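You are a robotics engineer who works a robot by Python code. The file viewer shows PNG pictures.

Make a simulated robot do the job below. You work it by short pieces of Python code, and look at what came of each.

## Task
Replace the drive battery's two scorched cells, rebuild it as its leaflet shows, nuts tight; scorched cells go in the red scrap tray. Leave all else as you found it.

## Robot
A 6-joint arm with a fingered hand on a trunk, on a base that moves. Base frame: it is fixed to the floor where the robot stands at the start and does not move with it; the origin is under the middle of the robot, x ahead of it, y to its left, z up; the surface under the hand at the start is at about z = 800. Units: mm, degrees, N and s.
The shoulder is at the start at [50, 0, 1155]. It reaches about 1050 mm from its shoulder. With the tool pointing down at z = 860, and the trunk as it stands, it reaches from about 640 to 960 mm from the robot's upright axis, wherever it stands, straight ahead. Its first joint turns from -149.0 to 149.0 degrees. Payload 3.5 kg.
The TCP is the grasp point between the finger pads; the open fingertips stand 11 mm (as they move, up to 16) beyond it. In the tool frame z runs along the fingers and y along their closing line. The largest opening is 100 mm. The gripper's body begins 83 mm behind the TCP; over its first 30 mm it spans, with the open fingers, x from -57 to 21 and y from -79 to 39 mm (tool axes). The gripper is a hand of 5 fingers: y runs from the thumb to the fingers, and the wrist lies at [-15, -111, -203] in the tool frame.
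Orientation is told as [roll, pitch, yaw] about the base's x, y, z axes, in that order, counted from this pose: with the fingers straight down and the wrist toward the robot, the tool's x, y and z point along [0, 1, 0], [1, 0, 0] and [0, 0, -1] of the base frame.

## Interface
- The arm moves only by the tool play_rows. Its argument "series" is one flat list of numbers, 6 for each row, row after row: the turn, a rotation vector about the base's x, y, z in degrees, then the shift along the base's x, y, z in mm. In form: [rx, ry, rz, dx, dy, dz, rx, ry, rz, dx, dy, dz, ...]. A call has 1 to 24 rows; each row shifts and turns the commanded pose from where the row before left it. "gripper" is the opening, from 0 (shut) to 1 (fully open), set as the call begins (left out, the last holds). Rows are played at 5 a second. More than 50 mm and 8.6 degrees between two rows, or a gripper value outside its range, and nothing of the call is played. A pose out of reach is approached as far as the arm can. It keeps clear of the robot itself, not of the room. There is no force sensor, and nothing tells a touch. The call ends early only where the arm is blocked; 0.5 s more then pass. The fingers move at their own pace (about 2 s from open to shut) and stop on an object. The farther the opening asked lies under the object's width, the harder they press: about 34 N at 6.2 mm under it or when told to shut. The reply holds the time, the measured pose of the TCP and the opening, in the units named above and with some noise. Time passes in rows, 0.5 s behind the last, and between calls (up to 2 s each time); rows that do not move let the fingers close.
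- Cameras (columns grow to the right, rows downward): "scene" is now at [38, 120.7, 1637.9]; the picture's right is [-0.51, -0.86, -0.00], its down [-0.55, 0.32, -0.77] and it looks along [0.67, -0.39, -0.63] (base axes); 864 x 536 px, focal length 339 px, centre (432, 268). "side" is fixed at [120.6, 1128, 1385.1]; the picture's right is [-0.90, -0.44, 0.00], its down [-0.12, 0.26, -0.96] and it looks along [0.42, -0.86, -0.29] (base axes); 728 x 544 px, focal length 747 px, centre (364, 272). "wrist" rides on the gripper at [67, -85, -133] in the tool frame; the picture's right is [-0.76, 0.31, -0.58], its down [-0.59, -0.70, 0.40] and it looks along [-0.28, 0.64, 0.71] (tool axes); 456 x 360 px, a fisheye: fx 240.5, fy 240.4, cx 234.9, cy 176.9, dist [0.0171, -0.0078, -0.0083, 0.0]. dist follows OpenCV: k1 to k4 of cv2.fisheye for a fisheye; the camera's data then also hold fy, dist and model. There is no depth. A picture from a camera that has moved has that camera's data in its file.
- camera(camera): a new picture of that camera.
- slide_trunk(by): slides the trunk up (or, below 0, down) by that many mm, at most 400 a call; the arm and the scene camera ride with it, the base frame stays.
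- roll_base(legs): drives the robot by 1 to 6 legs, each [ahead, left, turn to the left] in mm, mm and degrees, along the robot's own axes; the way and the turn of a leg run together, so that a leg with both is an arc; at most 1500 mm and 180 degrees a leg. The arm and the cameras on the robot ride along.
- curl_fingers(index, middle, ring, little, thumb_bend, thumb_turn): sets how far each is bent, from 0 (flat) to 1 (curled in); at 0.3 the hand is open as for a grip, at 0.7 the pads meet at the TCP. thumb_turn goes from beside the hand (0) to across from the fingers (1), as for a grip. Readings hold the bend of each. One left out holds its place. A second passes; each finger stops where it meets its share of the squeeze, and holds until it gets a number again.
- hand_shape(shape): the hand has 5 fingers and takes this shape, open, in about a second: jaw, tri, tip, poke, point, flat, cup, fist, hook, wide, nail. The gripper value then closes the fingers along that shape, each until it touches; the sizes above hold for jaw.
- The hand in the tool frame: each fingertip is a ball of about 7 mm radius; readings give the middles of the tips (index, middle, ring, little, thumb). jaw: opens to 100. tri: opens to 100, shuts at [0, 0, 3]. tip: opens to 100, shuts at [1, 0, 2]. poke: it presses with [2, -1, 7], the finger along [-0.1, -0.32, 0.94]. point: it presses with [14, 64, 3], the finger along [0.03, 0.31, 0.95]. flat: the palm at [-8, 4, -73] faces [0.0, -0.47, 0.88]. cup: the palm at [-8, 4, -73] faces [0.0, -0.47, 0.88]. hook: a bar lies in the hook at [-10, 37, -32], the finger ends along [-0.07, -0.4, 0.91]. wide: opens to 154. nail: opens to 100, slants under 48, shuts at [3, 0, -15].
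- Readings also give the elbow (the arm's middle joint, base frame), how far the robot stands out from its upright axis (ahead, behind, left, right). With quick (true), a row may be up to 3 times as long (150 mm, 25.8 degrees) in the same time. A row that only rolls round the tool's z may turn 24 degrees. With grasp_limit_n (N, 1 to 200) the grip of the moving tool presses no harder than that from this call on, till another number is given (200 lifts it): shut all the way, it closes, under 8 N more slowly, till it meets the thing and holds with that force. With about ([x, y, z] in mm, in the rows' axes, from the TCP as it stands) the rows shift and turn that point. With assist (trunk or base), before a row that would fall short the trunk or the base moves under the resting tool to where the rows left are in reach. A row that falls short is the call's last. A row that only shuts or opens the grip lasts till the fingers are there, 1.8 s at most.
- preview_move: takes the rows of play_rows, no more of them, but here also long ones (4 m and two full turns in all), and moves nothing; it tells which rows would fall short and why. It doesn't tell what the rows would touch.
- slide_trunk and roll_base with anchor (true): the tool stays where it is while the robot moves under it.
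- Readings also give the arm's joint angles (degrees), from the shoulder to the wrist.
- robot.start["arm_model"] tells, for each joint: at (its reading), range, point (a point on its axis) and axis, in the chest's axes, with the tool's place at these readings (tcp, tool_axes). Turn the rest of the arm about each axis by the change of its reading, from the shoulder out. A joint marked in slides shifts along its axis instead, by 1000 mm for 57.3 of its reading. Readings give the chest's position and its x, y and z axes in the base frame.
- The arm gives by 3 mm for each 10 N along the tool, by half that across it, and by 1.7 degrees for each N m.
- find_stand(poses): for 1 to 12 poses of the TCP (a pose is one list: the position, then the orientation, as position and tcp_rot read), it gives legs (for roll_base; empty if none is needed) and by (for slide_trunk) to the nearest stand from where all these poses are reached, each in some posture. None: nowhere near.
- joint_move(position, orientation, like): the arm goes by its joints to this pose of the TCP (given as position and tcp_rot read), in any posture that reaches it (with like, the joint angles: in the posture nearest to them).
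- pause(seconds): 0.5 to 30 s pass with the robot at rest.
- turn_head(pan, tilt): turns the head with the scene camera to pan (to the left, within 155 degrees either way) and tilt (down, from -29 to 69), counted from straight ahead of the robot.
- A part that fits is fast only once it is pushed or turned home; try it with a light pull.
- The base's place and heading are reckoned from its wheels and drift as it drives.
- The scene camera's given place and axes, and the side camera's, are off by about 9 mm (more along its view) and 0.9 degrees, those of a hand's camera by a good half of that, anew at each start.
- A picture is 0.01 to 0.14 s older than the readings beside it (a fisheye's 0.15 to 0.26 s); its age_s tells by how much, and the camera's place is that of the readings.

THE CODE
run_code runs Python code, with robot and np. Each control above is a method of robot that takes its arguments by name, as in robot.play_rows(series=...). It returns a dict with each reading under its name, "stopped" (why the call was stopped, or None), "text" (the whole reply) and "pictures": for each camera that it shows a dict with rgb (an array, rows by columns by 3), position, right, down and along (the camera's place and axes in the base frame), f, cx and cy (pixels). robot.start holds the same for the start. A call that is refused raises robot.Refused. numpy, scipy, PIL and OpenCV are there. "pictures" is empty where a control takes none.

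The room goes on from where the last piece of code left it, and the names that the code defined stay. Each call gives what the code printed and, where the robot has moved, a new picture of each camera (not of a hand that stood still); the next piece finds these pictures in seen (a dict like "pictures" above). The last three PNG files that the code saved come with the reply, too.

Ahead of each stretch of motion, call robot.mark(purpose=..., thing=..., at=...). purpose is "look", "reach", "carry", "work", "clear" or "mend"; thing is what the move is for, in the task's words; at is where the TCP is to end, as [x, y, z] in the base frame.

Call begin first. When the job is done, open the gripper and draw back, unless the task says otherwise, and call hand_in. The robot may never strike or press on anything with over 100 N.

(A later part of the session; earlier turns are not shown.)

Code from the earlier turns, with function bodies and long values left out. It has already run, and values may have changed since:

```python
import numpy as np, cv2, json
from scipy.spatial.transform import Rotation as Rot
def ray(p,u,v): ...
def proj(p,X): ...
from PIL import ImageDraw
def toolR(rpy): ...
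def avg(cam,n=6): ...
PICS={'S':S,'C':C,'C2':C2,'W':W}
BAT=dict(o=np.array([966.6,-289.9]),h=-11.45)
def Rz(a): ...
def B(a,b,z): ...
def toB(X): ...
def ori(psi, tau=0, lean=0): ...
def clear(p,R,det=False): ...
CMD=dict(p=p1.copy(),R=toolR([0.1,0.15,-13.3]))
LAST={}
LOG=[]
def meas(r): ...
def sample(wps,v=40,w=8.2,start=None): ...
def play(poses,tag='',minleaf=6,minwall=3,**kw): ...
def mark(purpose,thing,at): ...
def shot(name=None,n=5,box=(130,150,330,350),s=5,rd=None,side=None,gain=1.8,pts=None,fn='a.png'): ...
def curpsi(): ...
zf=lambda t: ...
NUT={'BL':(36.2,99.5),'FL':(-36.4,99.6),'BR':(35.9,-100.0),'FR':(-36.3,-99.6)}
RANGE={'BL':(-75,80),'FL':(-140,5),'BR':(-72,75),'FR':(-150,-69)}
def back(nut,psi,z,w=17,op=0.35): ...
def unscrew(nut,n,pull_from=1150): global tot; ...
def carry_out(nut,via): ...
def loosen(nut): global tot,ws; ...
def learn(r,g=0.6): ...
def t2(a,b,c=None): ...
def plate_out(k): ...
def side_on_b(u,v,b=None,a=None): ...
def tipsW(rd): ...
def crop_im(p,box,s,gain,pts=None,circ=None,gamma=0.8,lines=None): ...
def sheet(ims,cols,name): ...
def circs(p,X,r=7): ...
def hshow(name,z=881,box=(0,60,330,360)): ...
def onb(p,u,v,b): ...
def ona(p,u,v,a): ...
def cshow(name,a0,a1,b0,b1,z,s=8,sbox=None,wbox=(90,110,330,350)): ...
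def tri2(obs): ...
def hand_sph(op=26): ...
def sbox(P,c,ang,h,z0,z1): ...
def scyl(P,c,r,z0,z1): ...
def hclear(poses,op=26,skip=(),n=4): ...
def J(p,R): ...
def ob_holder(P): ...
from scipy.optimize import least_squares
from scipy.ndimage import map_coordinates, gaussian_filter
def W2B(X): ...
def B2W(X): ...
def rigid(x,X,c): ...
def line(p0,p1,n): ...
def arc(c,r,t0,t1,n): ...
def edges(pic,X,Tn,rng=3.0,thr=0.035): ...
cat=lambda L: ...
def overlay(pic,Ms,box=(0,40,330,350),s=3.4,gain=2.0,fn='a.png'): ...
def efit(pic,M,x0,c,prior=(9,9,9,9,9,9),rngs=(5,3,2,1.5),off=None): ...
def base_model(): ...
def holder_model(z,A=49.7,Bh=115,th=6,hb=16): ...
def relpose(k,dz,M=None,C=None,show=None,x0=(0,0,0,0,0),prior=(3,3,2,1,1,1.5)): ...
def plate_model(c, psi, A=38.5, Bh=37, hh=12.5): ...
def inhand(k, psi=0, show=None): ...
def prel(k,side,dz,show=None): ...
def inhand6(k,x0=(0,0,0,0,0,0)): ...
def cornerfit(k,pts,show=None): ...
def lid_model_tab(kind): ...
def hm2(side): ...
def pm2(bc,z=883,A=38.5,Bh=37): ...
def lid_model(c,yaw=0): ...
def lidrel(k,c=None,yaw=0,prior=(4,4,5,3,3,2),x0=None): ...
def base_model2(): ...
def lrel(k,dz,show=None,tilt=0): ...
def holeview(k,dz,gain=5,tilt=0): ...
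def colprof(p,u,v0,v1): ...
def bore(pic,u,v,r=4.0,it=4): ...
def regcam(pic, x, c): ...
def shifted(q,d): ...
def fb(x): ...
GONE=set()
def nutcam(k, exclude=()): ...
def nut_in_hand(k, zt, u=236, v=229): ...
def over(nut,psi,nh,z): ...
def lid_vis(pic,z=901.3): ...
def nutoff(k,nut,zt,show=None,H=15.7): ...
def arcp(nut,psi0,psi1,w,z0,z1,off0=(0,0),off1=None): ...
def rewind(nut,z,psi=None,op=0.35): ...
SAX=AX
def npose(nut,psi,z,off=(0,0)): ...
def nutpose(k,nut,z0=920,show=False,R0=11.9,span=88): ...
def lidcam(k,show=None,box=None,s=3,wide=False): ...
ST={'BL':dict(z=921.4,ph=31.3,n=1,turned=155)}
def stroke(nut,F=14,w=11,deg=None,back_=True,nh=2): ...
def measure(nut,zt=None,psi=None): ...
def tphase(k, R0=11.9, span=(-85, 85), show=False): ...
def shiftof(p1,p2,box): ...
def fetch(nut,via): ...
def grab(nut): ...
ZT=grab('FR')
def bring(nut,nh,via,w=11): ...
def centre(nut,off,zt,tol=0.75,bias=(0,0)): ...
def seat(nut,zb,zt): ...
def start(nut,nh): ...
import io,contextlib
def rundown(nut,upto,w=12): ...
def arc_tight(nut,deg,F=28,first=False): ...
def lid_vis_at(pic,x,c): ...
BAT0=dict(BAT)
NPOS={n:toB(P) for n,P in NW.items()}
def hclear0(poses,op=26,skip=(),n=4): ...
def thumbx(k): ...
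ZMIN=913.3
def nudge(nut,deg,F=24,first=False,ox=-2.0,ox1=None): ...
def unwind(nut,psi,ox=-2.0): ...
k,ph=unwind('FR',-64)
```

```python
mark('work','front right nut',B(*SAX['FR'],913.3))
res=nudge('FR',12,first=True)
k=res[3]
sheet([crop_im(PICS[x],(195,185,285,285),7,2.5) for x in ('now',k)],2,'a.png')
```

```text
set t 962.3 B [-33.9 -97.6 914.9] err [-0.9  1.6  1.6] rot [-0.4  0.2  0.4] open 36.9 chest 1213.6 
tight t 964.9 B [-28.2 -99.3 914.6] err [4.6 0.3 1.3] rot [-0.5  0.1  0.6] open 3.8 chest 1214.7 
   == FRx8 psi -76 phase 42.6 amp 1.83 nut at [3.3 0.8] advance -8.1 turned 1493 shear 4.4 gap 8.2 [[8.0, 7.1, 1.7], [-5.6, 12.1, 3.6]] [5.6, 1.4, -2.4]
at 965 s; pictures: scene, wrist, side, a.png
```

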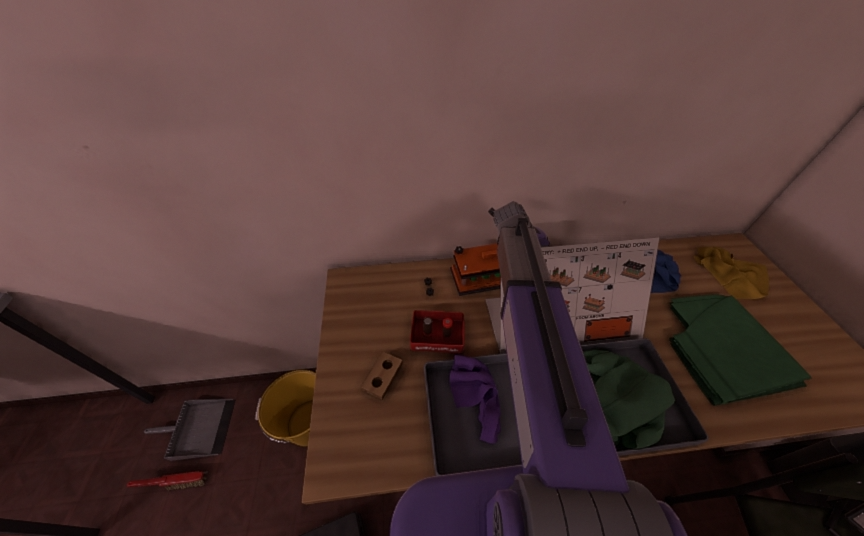

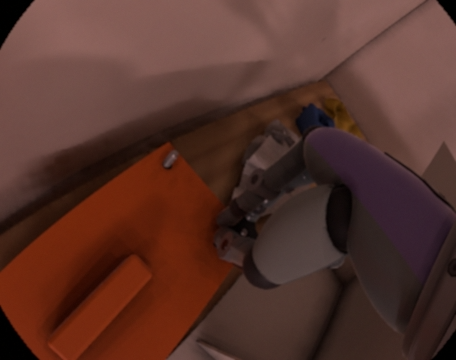

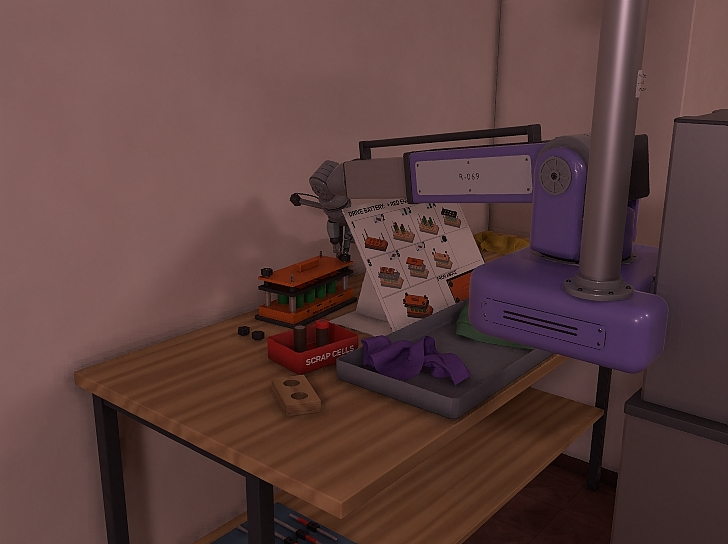

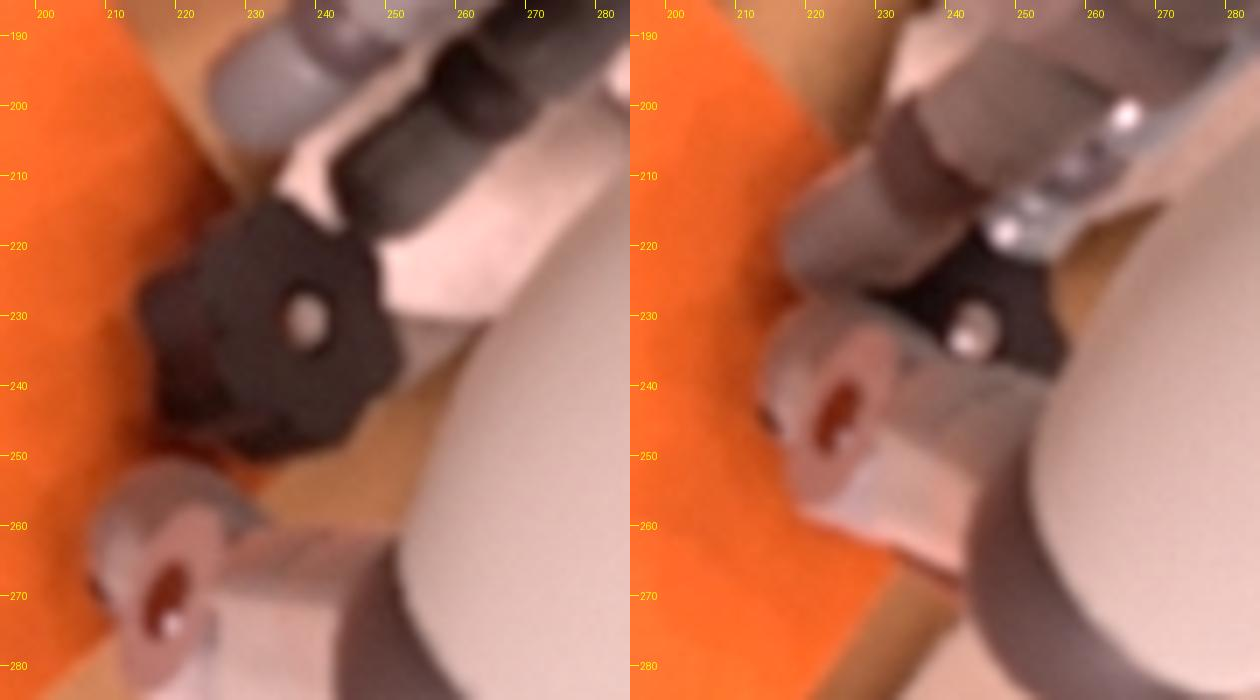

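```python
PICS['SDz1']=avg('side',6)
for bx in [(252,298,285,325),(280,300,300,330),(335,275,358,310)]:
    print(shiftof(PICS['SDy2'],PICS['SDz1'],bx))
x,c,res=lidcam('FRx8'); print(x.round(2),res)
p,R=meas(LAST); print('nut in tool', (R.T@(B(*SAX['FR'],912)-p)).round(1))
print(nut_in_hand('FRx8',-2.8,244,232))
print(nut_in_hand('now',-2.0,238,230))
print(LAST['fingertips'])
```

```text
(array([ 0.71, -0.15], dtype=float32), 0.964)
(array([ 0.22, -0.11], dtype=float32), 0.969)
(array([1.28, 0.1 ], dtype=float32), 0.888)
[ 0.58 -2.53  0.98  0.02 -0.13  0.11] 0.05201667486931657
nut in tool [-6.6 -0.9  2.6]
FRx8 bore px [238.3 227.5] in tool [-1.5   2.15] -2.8 con 0.78
[-1.5   2.15 -2.8 ]
now bore px [239.  226.2] in tool [-2.08  3.9 ] -2.0 con 0.35
[-2.08  3.9  -2.  ]
[[8.0, 7.1, 1.7], [-5.6, 12.1, 3.6], [-23.2, -19.3, -55.7], [-32.0, -16.9, -61.7], [5.6, 1.4, -2.4]]
at 965 s; pictures: none, as the robot has not moved
```

```python
mark('mend','front right nut',B(*SAX['FR'],914))
R=CMD['R'].copy(); p=CMD['p'].copy(); ex=R[:,0]
r=play([(p+ex*4.5+[0,0,0.8],R),(p+ex*8+[0,0,1.6],R)],tag='ease')
r=play([(CMD['p'],R)]*3,gripper=0.38,tag='open'); print(r['fingertips'])
psi=-66
ps=sample([npose('FR',psi,914.2,(0,0))],v=5); r=play(ps+[ps[-1]],tag='back'); learn(r,0.4)
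k='FRy12'; ST['FR']['y']=12
shot(k,box=None,n=8); z,ph,im=nutpose(k,'FR',917.4,show=True); t=tphase(k); print('   phase',round((t[0]+psi)%60,1),'in hand',round(t[0],1),'nut at',t[2].round(1))
PICS['SDz2']=avg('side',6)
for bx in [(252,298,285,325),(280,300,300,330),(335,275,358,310)]:
    print(shiftof(PICS['SDy2'],PICS['SDz2'],bx))
z,ph,im0=nutpose('now','FR',917.4,show=True)
sheet([im0,im],2,'a.png')
```

```text
ease t 965.8 B [ -24.9 -101.9  916. ] err [ 0.2 -4.2  1.1] rot [-0.5  0.4  0.6] open 3.9 chest 1214.2 
open t 967.6 B [-26.5 -97.3 915.7] err [-1.4  0.4  0.8] rot [-0.5  0.4  0.6] open 40.6 chest 1215.3 
[[8.7, 26.1, 4.0], [-9.0, 26.5, 3.3], [-24.3, -16.6, -40.2], [-33.0, -14.8, -49.1], [0.1, -26.7, 2.1]]
back t 968.7 B [ -33.8 -101.3  915.1] err [ 1.  -1.2  0.9] rot [-0.5  0.1  0.7] open 40.6 chest 1215.3 
FRy12 lid [-4.4 -0.3  0.4  0.3  0.1  1.3] c [ 0.8 -0.7] top z 919.83 phase 29.8 amp 1.05 n 72 res 0.12 TCP [  6.6  -1.  914.7]
   phase 20.8 in hand 26.8 nut at [-1.4  2.2]
(array([ 0.71, -0.15], dtype=float32), 0.966)
(array([ 0.22, -0.08], dtype=float32), 0.972)
(array([1.34, 0.1 ], dtype=float32), 0.883)
now lid [ 0.4 -1.8  0.   0.3 -0.3  2.1] c [ 0.3 -0. ] top z 917.07 phase 34.2 amp 0.99 n 68 res 0.13 TCP [  2.8   1.9 915.4]
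at 969 s; pictures: scene, wrist, side, a.png
```

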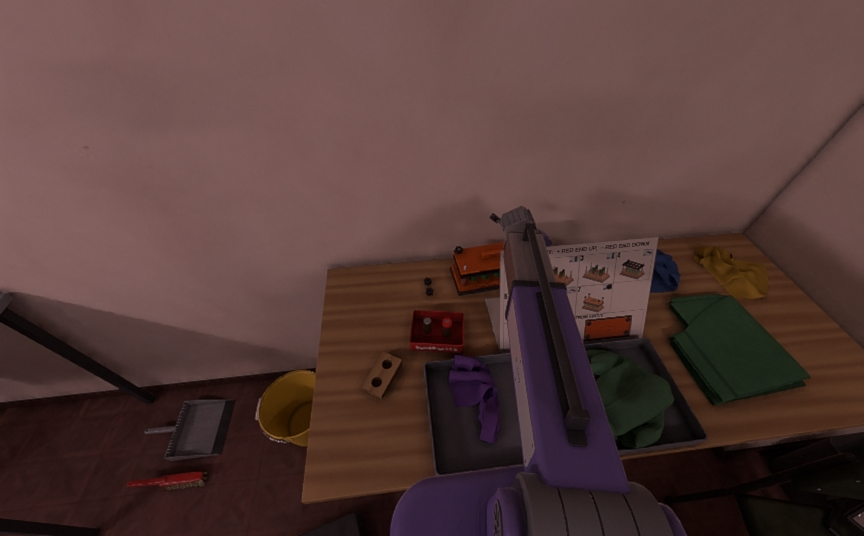

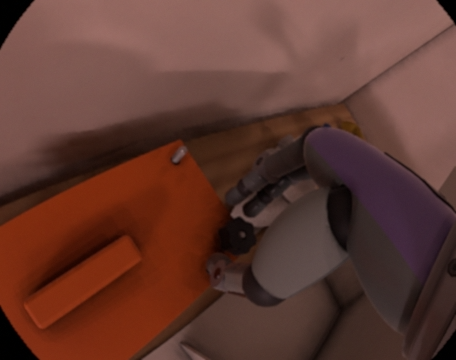

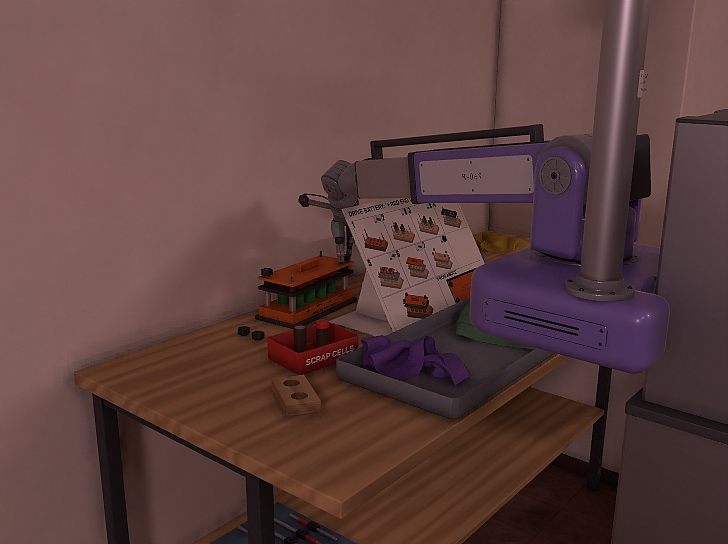

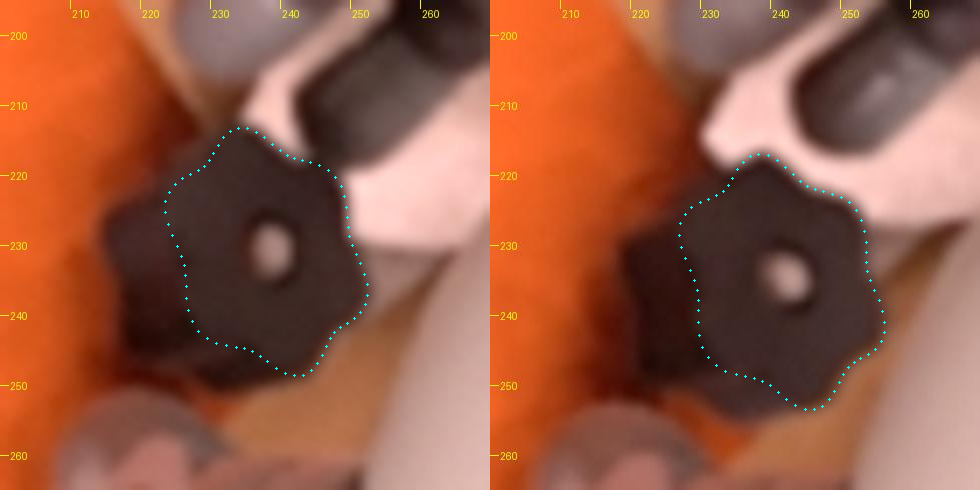

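```python
def nutfree(k,nut,zt=917.3,R0=11.9,span=100,show=False,c0=None):
    pic=PICS[k]; x,c,res=lidcam(k); q=regcam(pic,x,c); h=np.array([np.sign(NUT[nut][0])*36,np.sign(NUT[nut][1])*100.])
    cb=toB(q['position']); far=np.arctan2(h[1]-cb[1],h[0]-cb[0]); th=far+np.radians(np.linspace(-span,span,80))
    g=np.sqrt(pic['rgb'].astype(float)[...,0]); rs=np.arange(9.0,15.01,0.2); cen=np.r_[h if c0 is None else c0,zt]; o=np.array(q['position'])
    for it in range(6):
        P=cen+np.stack([np.cos(th)[:,None]*rs,np.sin(th)[:,None]*rs,np.zeros((len(th),len(rs)))],-1); uv=proj(q,B2W(P.reshape(-1,3))).reshape(len(th),len(rs),2)-0.5
        pr=map_coordinates(g,[uv[...,1],uv[...,0]],order=1); gr=gaussian_filter(np.gradient(pr,axis=1),(0,1.5)); i=gr.argmax(1); ok=(i>1)&(i<len(rs)-2)&(gr.max(1)>0.08); E=uv[np.arange(len(th)),i]+0.5
        RAYS=np.array([ray(q,u,v)[1] for u,v in E[ok]]); W=o+RAYS*((zt-o[2])/RAYS[:,2])[:,None]; D0=((W-np.r_[BAT['o'],0])@Rz(BAT['h']))[:,:2]
        def f(y):
            D=D0-y[:2]; a=np.arctan2(D[:,1],D[:,0]); return np.r_[(np.hypot(*D.T)-y[4]-y[2]*np.cos(6*a)-y[3]*np.sin(6*a))/0.25,(y[4]-R0)/0.3]
        y=least_squares(f,np.r_[cen[:2],0,0,R0],loss='soft_l1').x; cen=np.r_[y[:2],zt]
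    ph=np.degrees(np.arctan2(y[3],y[2]))/6%60; amp=np.hypot(y[2],y[3])
    print(k,'lid',x.round(1),'res',round(res,2),'c',(y[:2]-h).round(1),'R',y[4].round(2),'phase',ph.round(1),'amp',amp.round(2),'n',ok.sum(),'res',np.median(np.abs(f(y)[:-1])*0.25).round(2))
    if show:
        t=np.radians(np.arange(0,360,5)); r_=y[4]+amp*np.cos(6*(t-np.radians(ph))); uv=proj(q,B2W(np.c_[y[0]+r_*np.cos(t),y[1]+r_*np.sin(t),np.full(len(t),zt)]))
        u0,v0=uv.mean(0).round().astype(int); box=(u0-35,v0-35,u0+35,v0+35); im=crop_im(pic,box,7,2.5); d=ImageDraw.Draw(im)
        for u,v in uv: a,b=(u-box[0])*7,(v-box[1])*7; d.ellipse([a-1,b-1,a+1,b+1],fill=(0,255,255))
        return ph,im
    return ph,None
for k in ['FRy3','FRy4','FRy11','now','FRy12']: nutfree(k,'FR')
x,c,res=lidcam('FRy12','a.png',box=(0,100,300,360),s=4)
```

```text
FRy3 lid [ 0.2 -0.1 -1.7  0.4 -0.3  0.2] res 0.1 c [0.5 0.9] R 12.41 phase 7.6 amp 0.83 n 71 res 0.16
FRy4 lid [ 0.3 -0.   0.1 -0.2  0.   0.2] res 0.07 c [1.4 0. ] R 12.06 phase 5.5 amp 0.92 n 80 res 0.13
FRy11 lid [ 0.4 -1.8  0.   0.3 -0.3  2.1] res 0.11 c [0.6 0.5] R 12.13 phase 34.7 amp 0.99 n 76 res 0.13
now lid [ 0.4 -1.8  0.   0.3 -0.3  2.1] res 0.12 c [0.5 0.4] R 12.07 phase 34.5 amp 0.99 n 76 res 0.11
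FRy12 lid [-4.4 -0.3  0.4  0.3  0.1  1.3] res 0.11 c [ 0.1 -2.9] R 12.02 phase 29.8 amp 1.07 n 80 res 0.09
at 969 s; pictures: a.png
```

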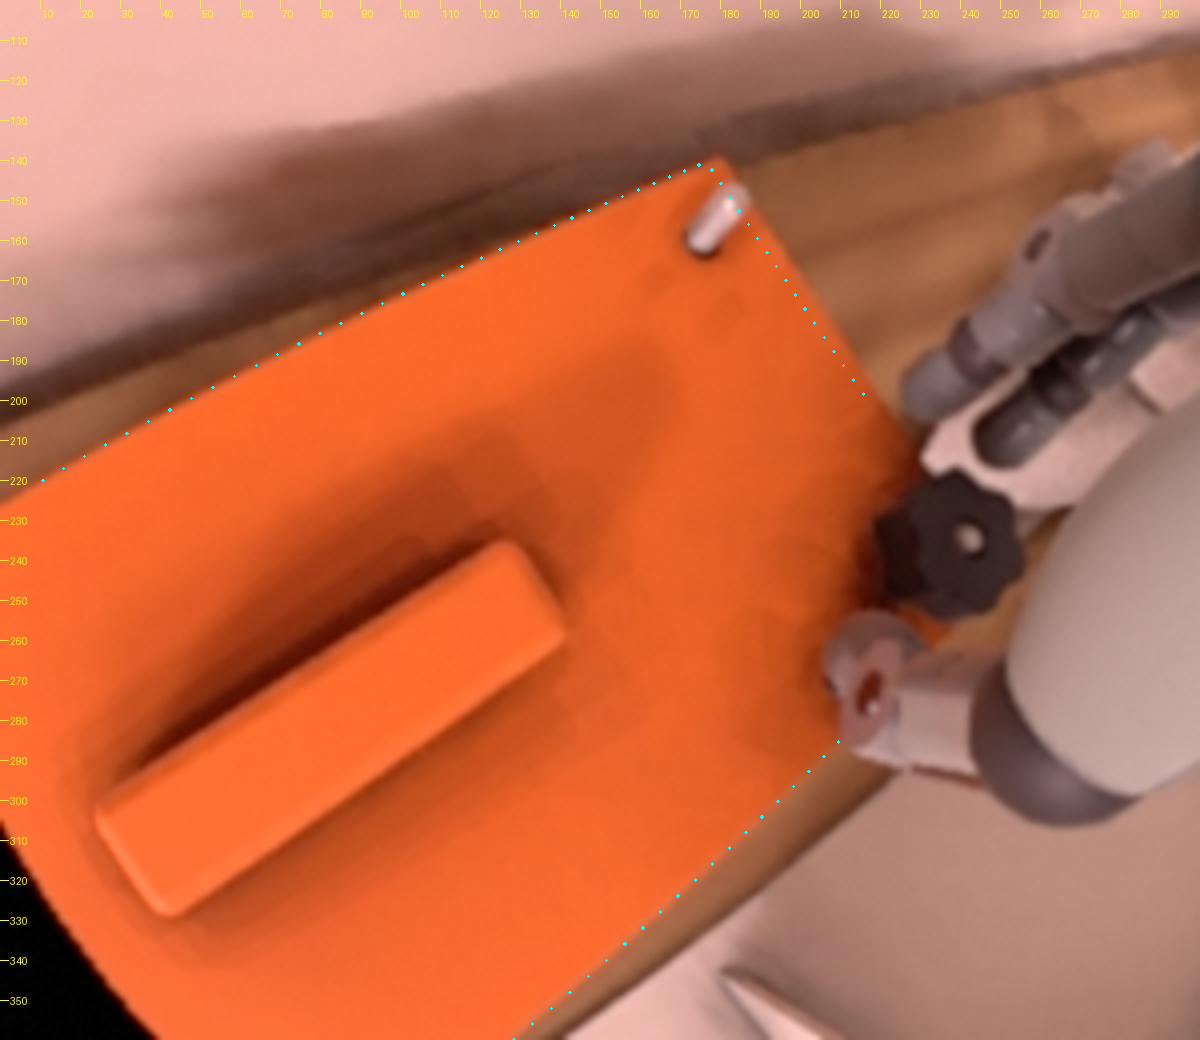

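```python
ks=['BLx1','BLx2','BLx3','BLx4','BLx5','BLx6','BLx7','BLx8','FRx1','FRx2','FRx3','FRx4','FRx5','FRx6','FRx7','FRx8']
for k in ks:
    rd=PICS[k]['rd']; p,R=meas(rd); y=Rz(-BAT['h'])@R@[0,1,0]
    print(k,'psi(new)',round(np.degrees(np.arctan2(y[1],y[0]))),'z',round(p[2],1),rd['fingertips'][0],rd['fingertips'][1],rd['fingertips'][4],rd['opening'])
sheet([crop_im(PICS[x],(200,190,280,275),4,2.5) for x in ks],4,'a.png')
for psi in (-60,-62,-64,-66,-70,-110,-120,-130,-135,-140):
    R=ori(psi); print(psi,clear(B(-39,-103,913.3),R))
```

```text
BLx1 psi(new) 31 z 914.7 [10.4, 13.7, 3.2] [-15.1, 9.3, 1.8] [0.6, -15.7, 2.0] 11.7
BLx2 psi(new) -14 z 916.2 [3.5, 14.9, 3.9] [-8.8, 14.1, 4.2] [-1.7, -16.5, 1.9] 13.7
BLx3 psi(new) -59 z 916.0 [3.5, 14.9, 3.9] [-8.8, 14.1, 4.2] [-1.7, -16.5, 1.9] 13.7
BLx4 psi(new) -79 z 914.3 [3.5, 14.9, 3.9] [-8.8, 14.1, 4.2] [-1.7, -16.5, 1.9] 13.7
BLx5 psi(new) 36 z 913.4 [9.7, 13.6, 3.5] [-4.9, 14.8, 3.9] [-6.0, -15.7, 2.1] 12.0
BLx6 psi(new) 24 z 914.2 [10.1, 16.7, 3.7] [-12.2, 7.2, -0.5] [-0.8, -14.1, 2.0] 12.9
BLx7 psi(new) 2 z 913.4 [11.2, 16.0, 3.5] [-10.8, 9.5, 1.2] [-4.6, -12.7, 2.8] 12.4
BLx8 psi(new) -13 z 914.8 [9.4, 15.0, 2.2] [-6.0, 10.5, 1.3] [-7.6, -9.7, -0.5] 11.7
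FRx1 psi(new) -117 z 915.7 [9.7, 10.7, 3.0] [-9.1, 11.8, 4.5] [-3.3, -16.8, 4.1] 3.6
FRx2 psi(new) -161 z 912.5 [9.7, 10.4, 2.4] [-9.3, -1.5, 0.8] [1.3, 8.2, -5.2] 0.2
FRx3 psi(new) -83 z 911.9 [10.2, 11.8, 3.2] [-8.9, 0.9, -0.2] [-7.8, -5.8, 0.5] 3.4
FRx4 psi(new) -96 z 913.0 [7.6, 11.6, 3.4] [-11.2, 12.2, 3.4] [-1.3, -12.3, 1.5] 13.0
FRx5 psi(new) -105 z 914.0 [7.6, 11.6, 3.4] [-13.1, 12.6, 3.5] [0.6, -12.2, 1.1] 11.1
FRx6 psi(new) -115 z 914.6 [7.9, 10.3, 2.2] [-13.1, 12.6, 3.5] [-1.2, -13.1, 1.7] 10.9
FRx7 psi(new) -125 z 914.4 [7.9, 10.3, 2.2] [-13.1, 12.6, 3.5] [-2.2, -13.0, 2.5] 10.3
FRx8 psi(new) -75 z 914.6 [8.0, 7.1, 1.7] [-5.6, 12.1, 3.6] [5.6, 1.4, -2.4] 3.8
-60 {'leaf': 12, 'wall': 89, 'table': 135, 'ext': np.float64(8.1), 'q4': -29, 'q5': -55, 'q6': 53}
-62 {'leaf': 15, 'wall': 90, 'table': 135, 'ext': np.float64(8.2), 'q4': -30, 'q5': -56, 'q6': 55}
-64 {'leaf': 16, 'wall': 90, 'table': 135, 'ext': np.float64(8.4), 'q4': -31, 'q5': -57, 'q6': 57}
-66 {'leaf': 18, 'wall': 91, 'table': 135, 'ext': np.float64(8.5), 'q4': -32, 'q5': -58, 'q6': 60}
-70 {'leaf': 19, 'wall': 93, 'table': 135, 'ext': np.float64(8.8), 'q4': -33, 'q5': -61, 'q6': 64}
-110 {'leaf': 27, 'wall': 30, 'table': 135, 'ext': np.float64(12.8), 'q4': -37, 'q5': -87, 'q6': 99}
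-120 {'leaf': 30, 'wall': 19, 'table': 135, 'ext': np.float64(13.9), 'q4': -36, 'q5': -93, 'q6': 107}
-130 {'leaf': 32, 'wall': 11, 'table': 135, 'ext': np.float64(15.0), 'q4': -34, 'q5': -98, 'q6': 115}
-135 {'leaf': 33, 'wall': 9, 'table': 135, 'ext': np.float64(15.5), 'q4': -32, 'q5': -101, 'q6': 119}
-140 {'leaf': 34, 'wall': 7, 'table': 135, 'ext': np.float64(16.0), 'q4': -31, 'q5': -103, 'q6': 123}
at 969 s; pictures: a.png
```

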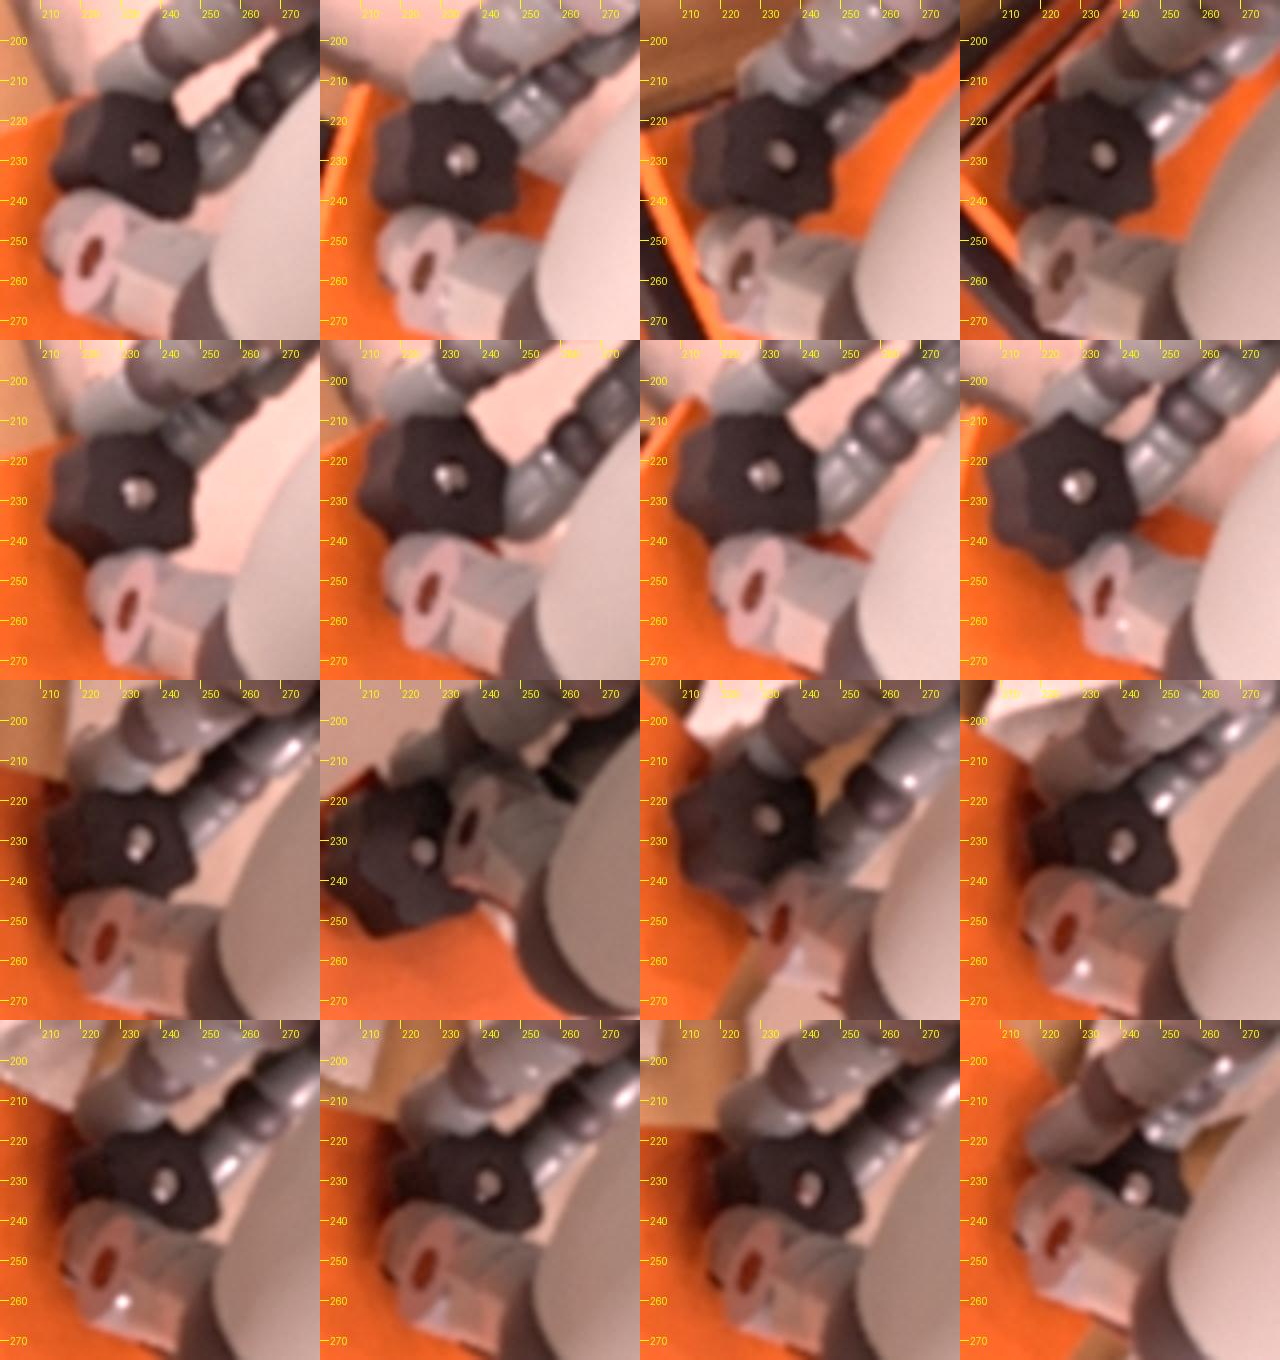

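```python
SAX['FR']=(-40.3,-103.2); RANGE['FR']=(-128,-59); ST['FR'].update(ph=31.1,turned=1506)
mark('work','front right nut',B(*SAX['FR'],913.3))
def toolpos(k,nut,zt=917.3):
    pic=PICS[k]; buf=io.StringIO()
    with contextlib.redirect_stdout(buf): nutfree(k,nut,zt)
    return buf.getvalue()
ps=sample([npose('FR',-59,913.0,(-1.0,0))],v=4); r=play(ps+[ps[-1]],tag='centre')
k='FRy13'; shot(k,box=None,n=8); ph,im=nutfree(k,'FR',show=True); t=tphase(k); print(t)
sheet([im,crop_im(PICS[k],(180,170,300,290),5,2.5)],2,'a.png')
```

```text
centre t 969.8 B [ -40.2 -102.2  913.3] err [-0.7  0.5  0.3] rot [-0.4 -0.   0.6] open 40.7 chest 1215.4 
FRy13 lid [-4.4 -1.8 -0.5  0.4 -0.3 -0.4] res 0.09 c [0.6 0.6] R 12.07 phase 29.4 amp 1.08 n 80 res 0.13
(np.float64(27.679900630846078), np.float64(1.106508853658834), array([-0.15,  0.25]), 72)
at 970 s; pictures: scene, wrist, side, a.png
```

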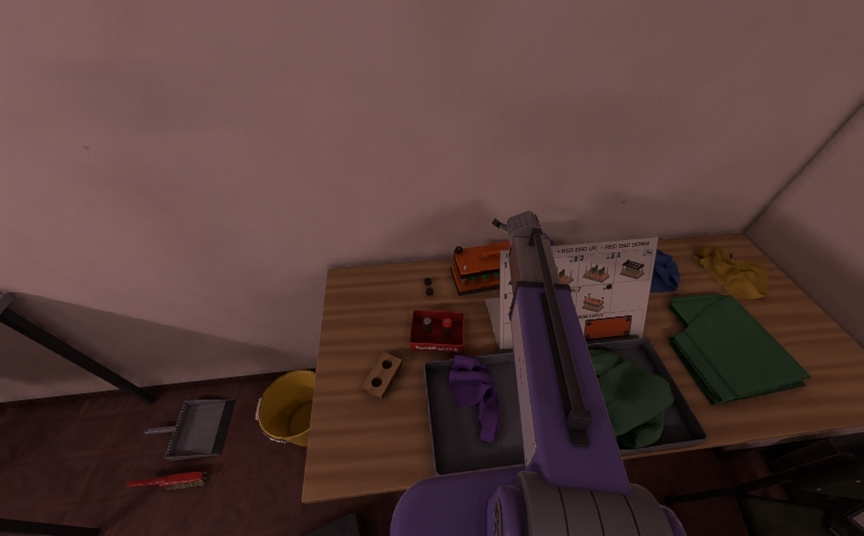

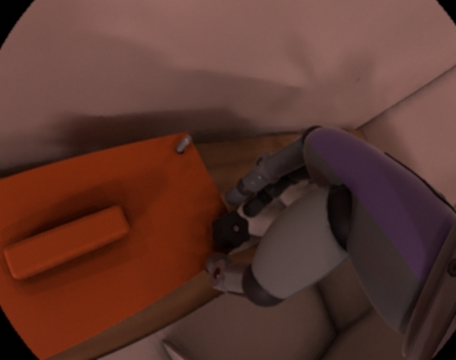

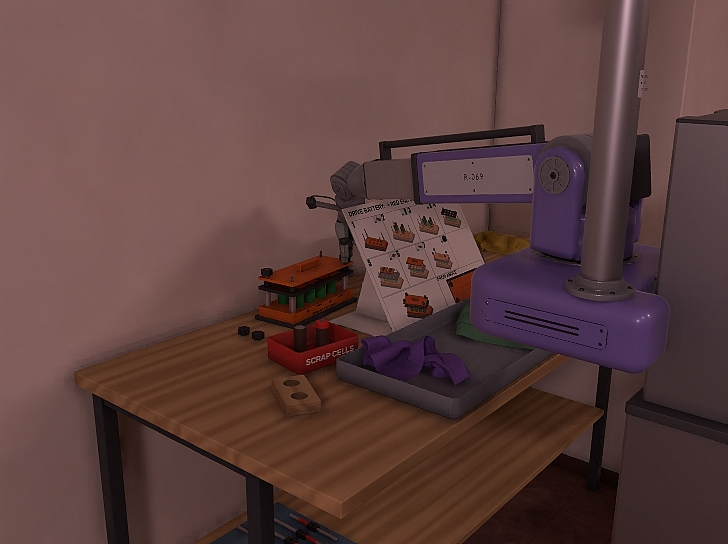

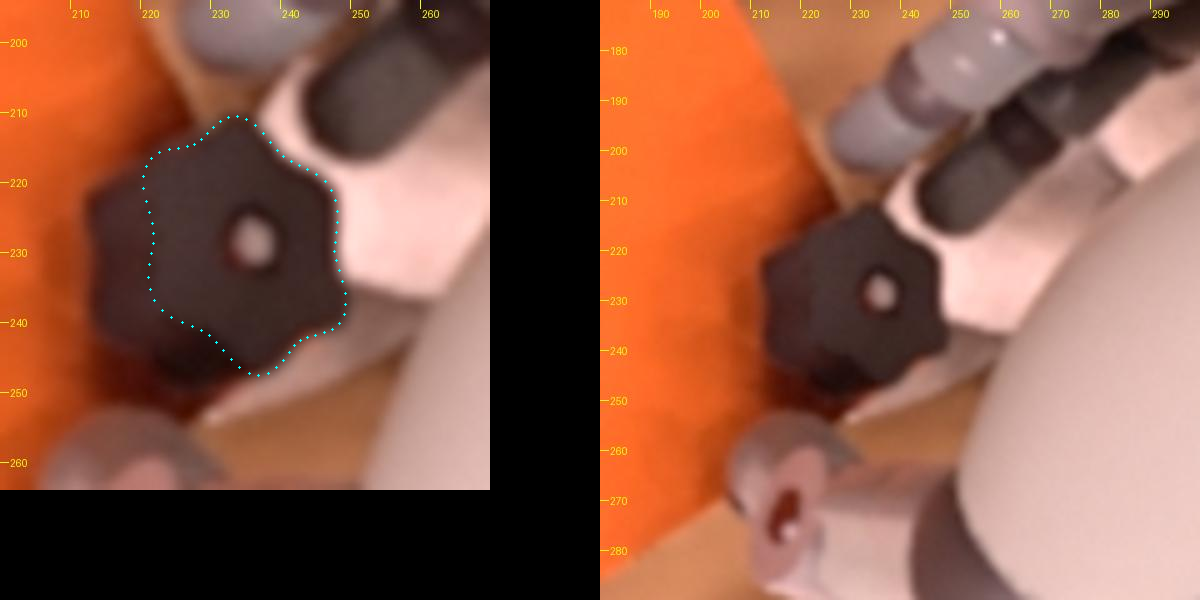

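```python
SAX['FR']=(-39.9,-101.6); ST['FR'].update(ph=29)
z=ZMIN-0.2
r=play([npose('FR',-59,z,(-1.8,0))]*4,gripper=0.05,grasp_limit_n=24,tag='close'); print(r['fingertips'])
shot('FRx9',box=None,n=4); tx,gap=thumbx('FRx9'); print(tx,gap)
ks=['FRy13','FRx9']
if abs(tx)<4 and gap>22:
    ps=arcp('FR',-59,-69,6,z,z,(-1.8,0)); r=play(ps+[ps[-1]],tag='tight'); print(r['fingertips'])
    shot('FRx10',box=None,n=4); print(thumbx('FRx10')); ks.append('FRx10')
ST['FR']['m']=10
sheet([crop_im(PICS[x],(200,190,280,275),6,2.5) for x in ks],3,'a.png')
```

```text
close t 971.0 B [ -39.2 -101.6  912. ] err [-0.9 -0.9 -1.1] rot [-0.5  0.1  0.6] open 13.0 chest 1215.3 
[[8.7, 11.0, 3.0], [-8.0, 11.2, 3.5], [-24.3, -16.8, -44.3], [-31.9, -16.4, -51.6], [0.2, -14.1, 2.3]]
-0.14999999999999963 25.2
tight t 972.3 B [ -42.7 -102.1  913.8] err [-4.5 -1.1  0.7] rot [-0.5  0.2  0.3] open 2.1 chest 1214.2 
[[9.5, 11.1, 3.4], [-9.9, 5.3, 2.2], [-23.0, -19.9, -54.8], [-30.7, -17.1, -61.0], [-7.2, -11.4, 1.8]]
(-7.0, 19.6)
at 972 s; pictures: scene, wrist, side, a.png
```

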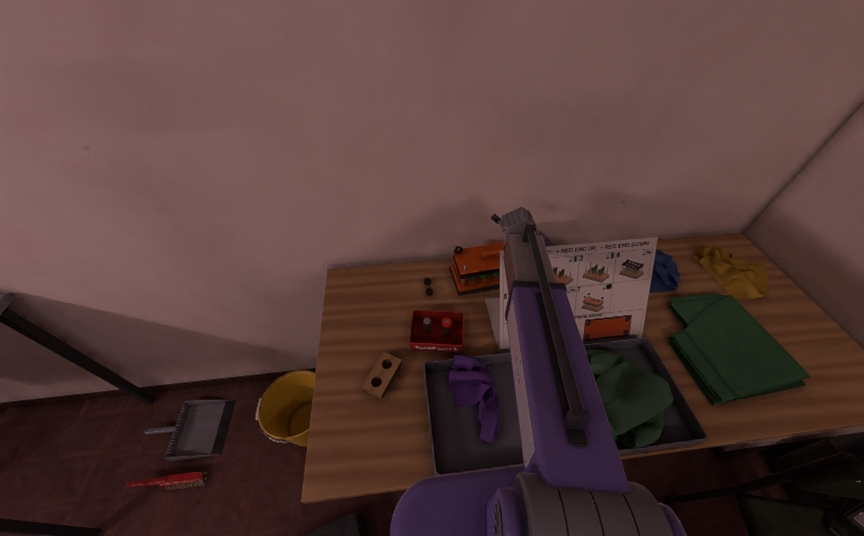

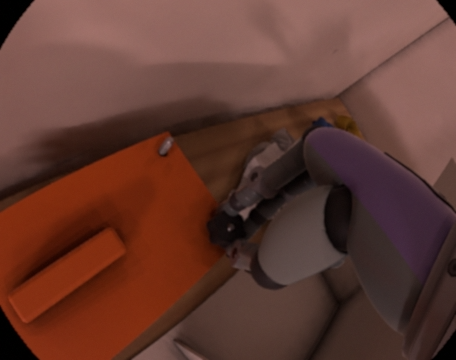

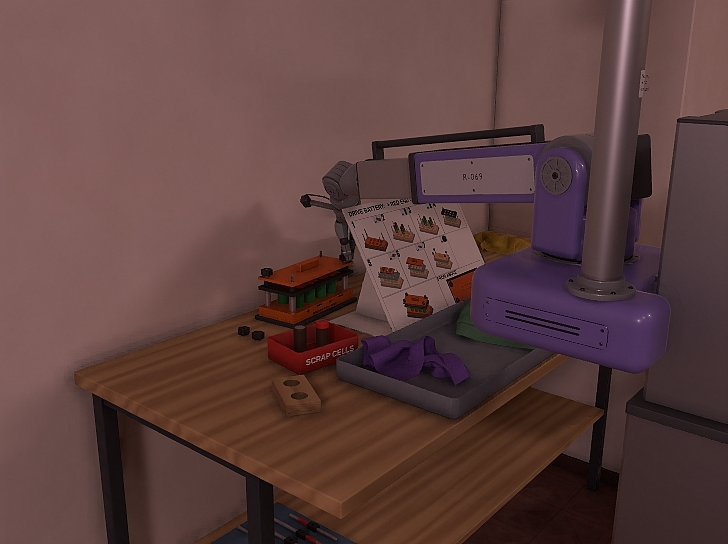

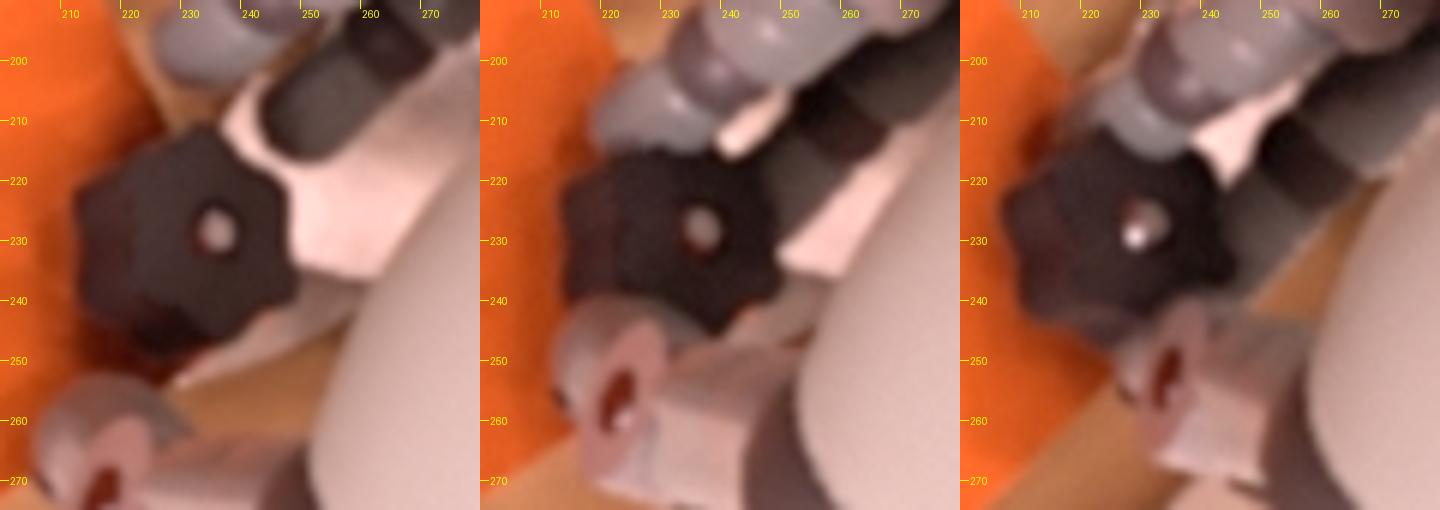

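```python
mark('clear','front right nut',B(-40,-101.6,930))
R=CMD['R'].copy(); p=CMD['p'].copy(); ex=R[:,0]
r=play([(p-ex*2.5+[0,0,0.5],R),(p-ex*3+[0,0,1],R),(p-ex*2.5+[0,0,1.5],R),(p-ex*2+[0,0,3],R),(p-ex*2+[0,0,5],R)],gripper=0.36,tag='open'); print(r['fingertips'])
k='FRy14'; shot(k,box=None,n=8); ph,im=nutfree(k,'FR',show=True)
PICS['SDz3']=avg('side',6)
for bx in [(252,298,285,325),(280,300,300,330),(335,275,358,310)]:
    print(shiftof(PICS['SDy2'],PICS['SDz3'],bx))
im.save('b.png')
x,c,res=lidcam(k,'a.png',box=(0,100,300,360),s=4)
```

```text
open t 973.8 B [ -40.9 -101.7  917.5] err [-0.8  0.  -0.6] rot [-0.5  0.1  0.7] open 36.4 chest 1214.3 
[[8.6, 24.7, 4.4], [-9.3, 25.2, 3.6], [-24.1, -16.9, -42.8], [-33.3, -16.5, -49.0], [-0.3, -26.1, 2.6]]
FRy14 lid [-4.5 -2.6 -0.5  0.4 -0.4 -0.4] res 0.09 c [0.4 0.4] R 12.06 phase 35.6 amp 1.0 n 80 res 0.12
(array([ 0.71, -0.14], dtype=float32), 0.966)
(array([ 0.24, -0.1 ], dtype=float32), 0.969)
(array([1.28, 0.09], dtype=float32), 0.895)
at 974 s; pictures: scene, wrist, side, b.png, a.png
```

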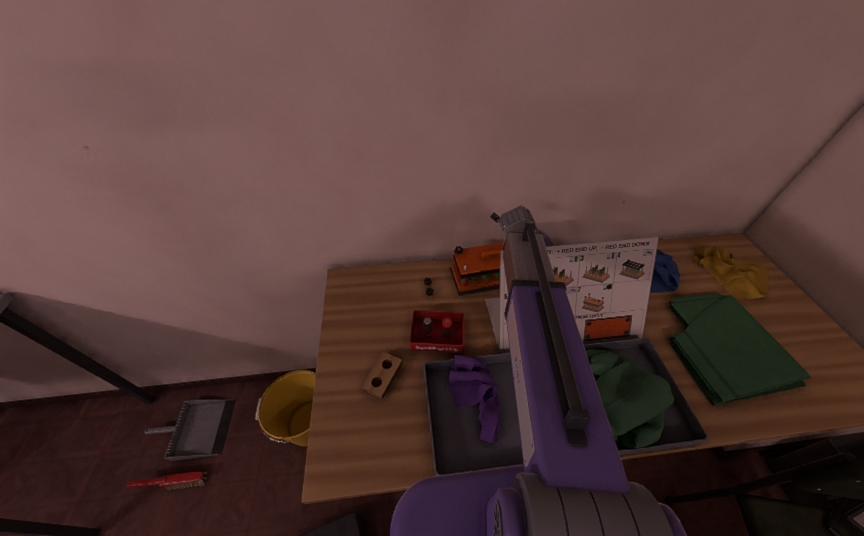

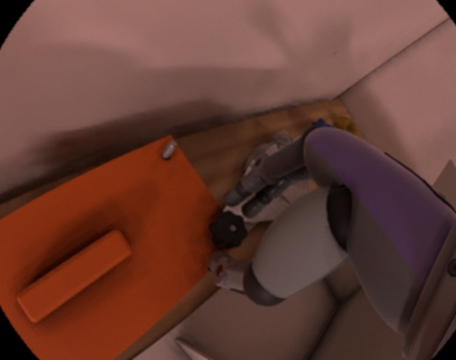

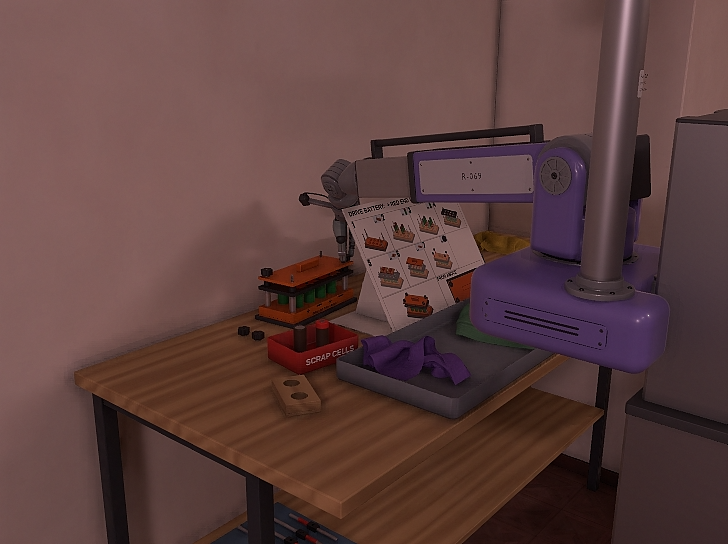

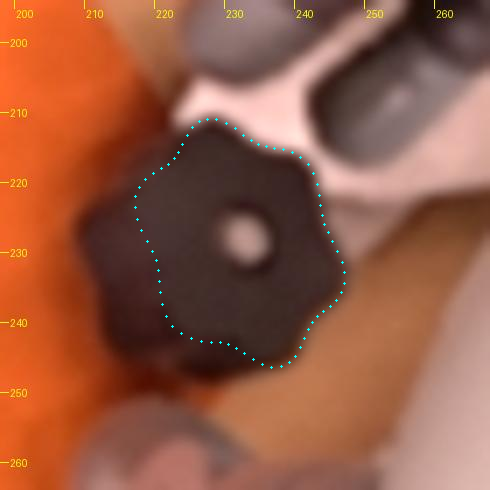

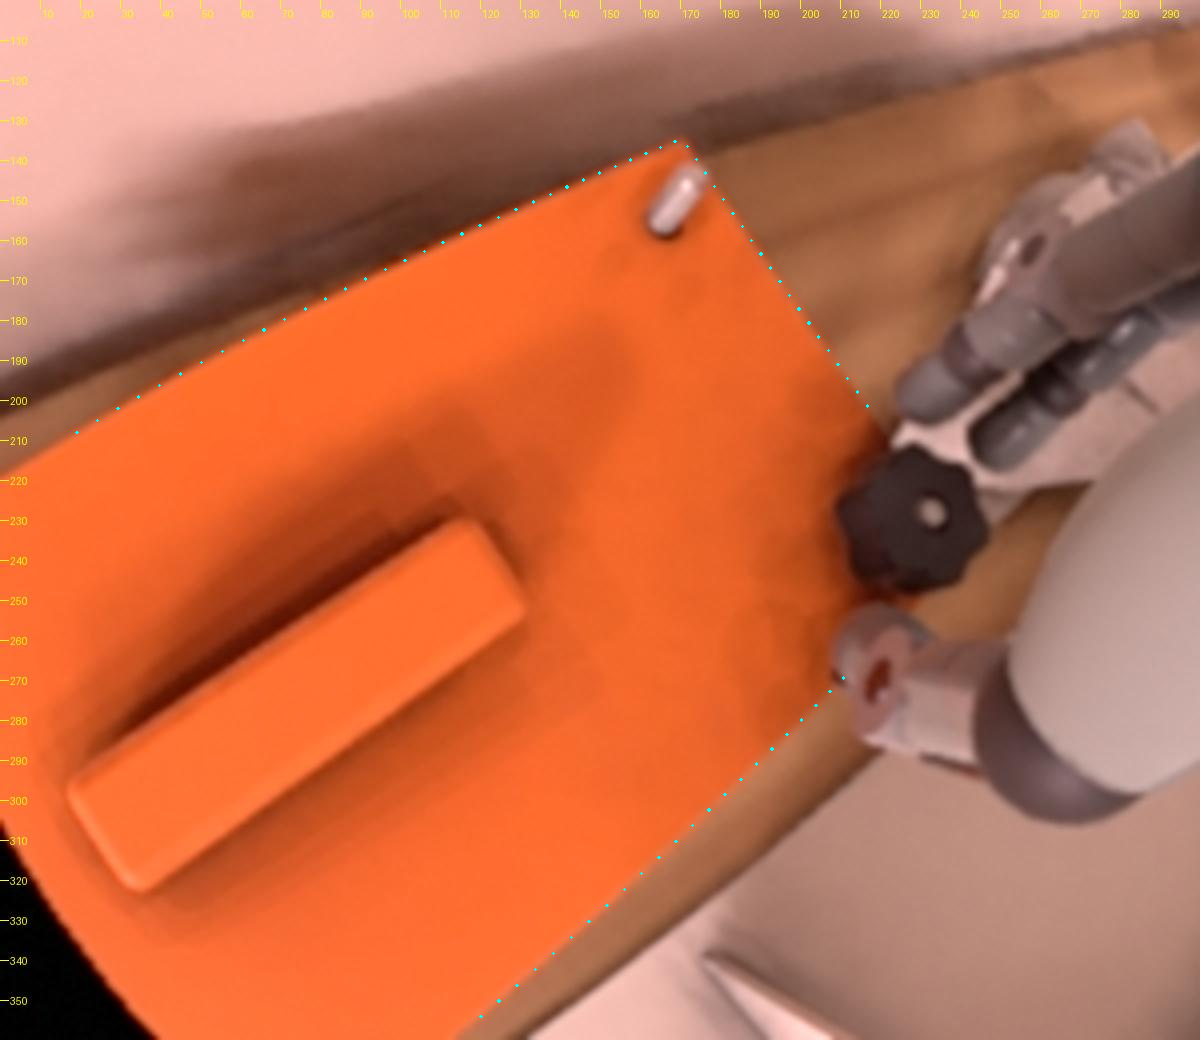

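```python
@contextlib.contextmanager
def oldframe():
    cur=dict(BAT); BAT.update(BAT0)
    try: yield
    finally: BAT.update(cur)
def psi_of(k):
    p,R=meas(PICS[k]['rd']); y=Rz(-BAT['h'])@R@[0,1,0]; return round(np.degrees(np.arctan2(y[1],y[0])),1)
with oldframe():
    for i in range(10,17):
        k='FRt%d'%i; f=PICS[k]['rd']['fingertips']; print(k,psi_of(k),f[0],f[1],f[4]); print('     ',psi_of('FRo%d'%i),end=' '); nutfree('FRo%d'%i,'FR')
    nutfree('FRy1','FR')
    for i in range(6,10):
        k='BLt%d'%i; f=PICS[k]['rd']['fingertips']; print(k,psi_of(k),f[0],f[1],f[4]); print('     ',psi_of('BLo%d'%i),end=' '); nutfree('BLo%d'%i,'BL')
    nutfree('BLdone','BL')
print(len(LOG))
for i,l in enumerate(LOG[-75:]):
    tag,p,R,pos,rot,op=l; e=Rot.from_matrix(toolR(rot)@R.T).as_rotvec(degrees=True); y=Rz(-BAT0['h'])@R@[0,1,0]
    print(len(LOG)-75+i,tag,round(np.degrees(np.arctan2(y[1],y[0]))),(R.T@(np.array(pos)-p)).round(1),e.round(2),op)
```

```text
FRt10 -156.3 [8.2, 15.8, 3.3] [-9.1, 14.9, 4.1] [0.1, -18.4, 2.5]
      -68.5 Traceback (most recent call last):
  File "code236", line 10, in <module>
    k='FRt%d'%i; f=PICS[k]['rd']['fingertips']; print(k,psi_of(k),f[0],f[1],f[4]); print('     ',psi_of('FRo%d'%i),end=' '); nutfree('FRo%d'%i,'FR')
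                                                                                                                             ~~~~~~~^^^^^^^^^^^^^^^^
  File "code231", line 8, in nutfree
    RAYS=np.array([ray(q,u,v)[1] for u,v in E[ok]]); W=o+RAYS*((zt-o[2])/RAYS[:,2])[:,None]; D0=((W-np.r_[BAT['o'],0])@Rz(BAT['h']))[:,:2]
                                                                         ~~~~^^^^^
IndexError: too many indices for array: array is 1-dimensional, but 2 were indexed
at 974 s; pictures: none, as the robot has not moved
```

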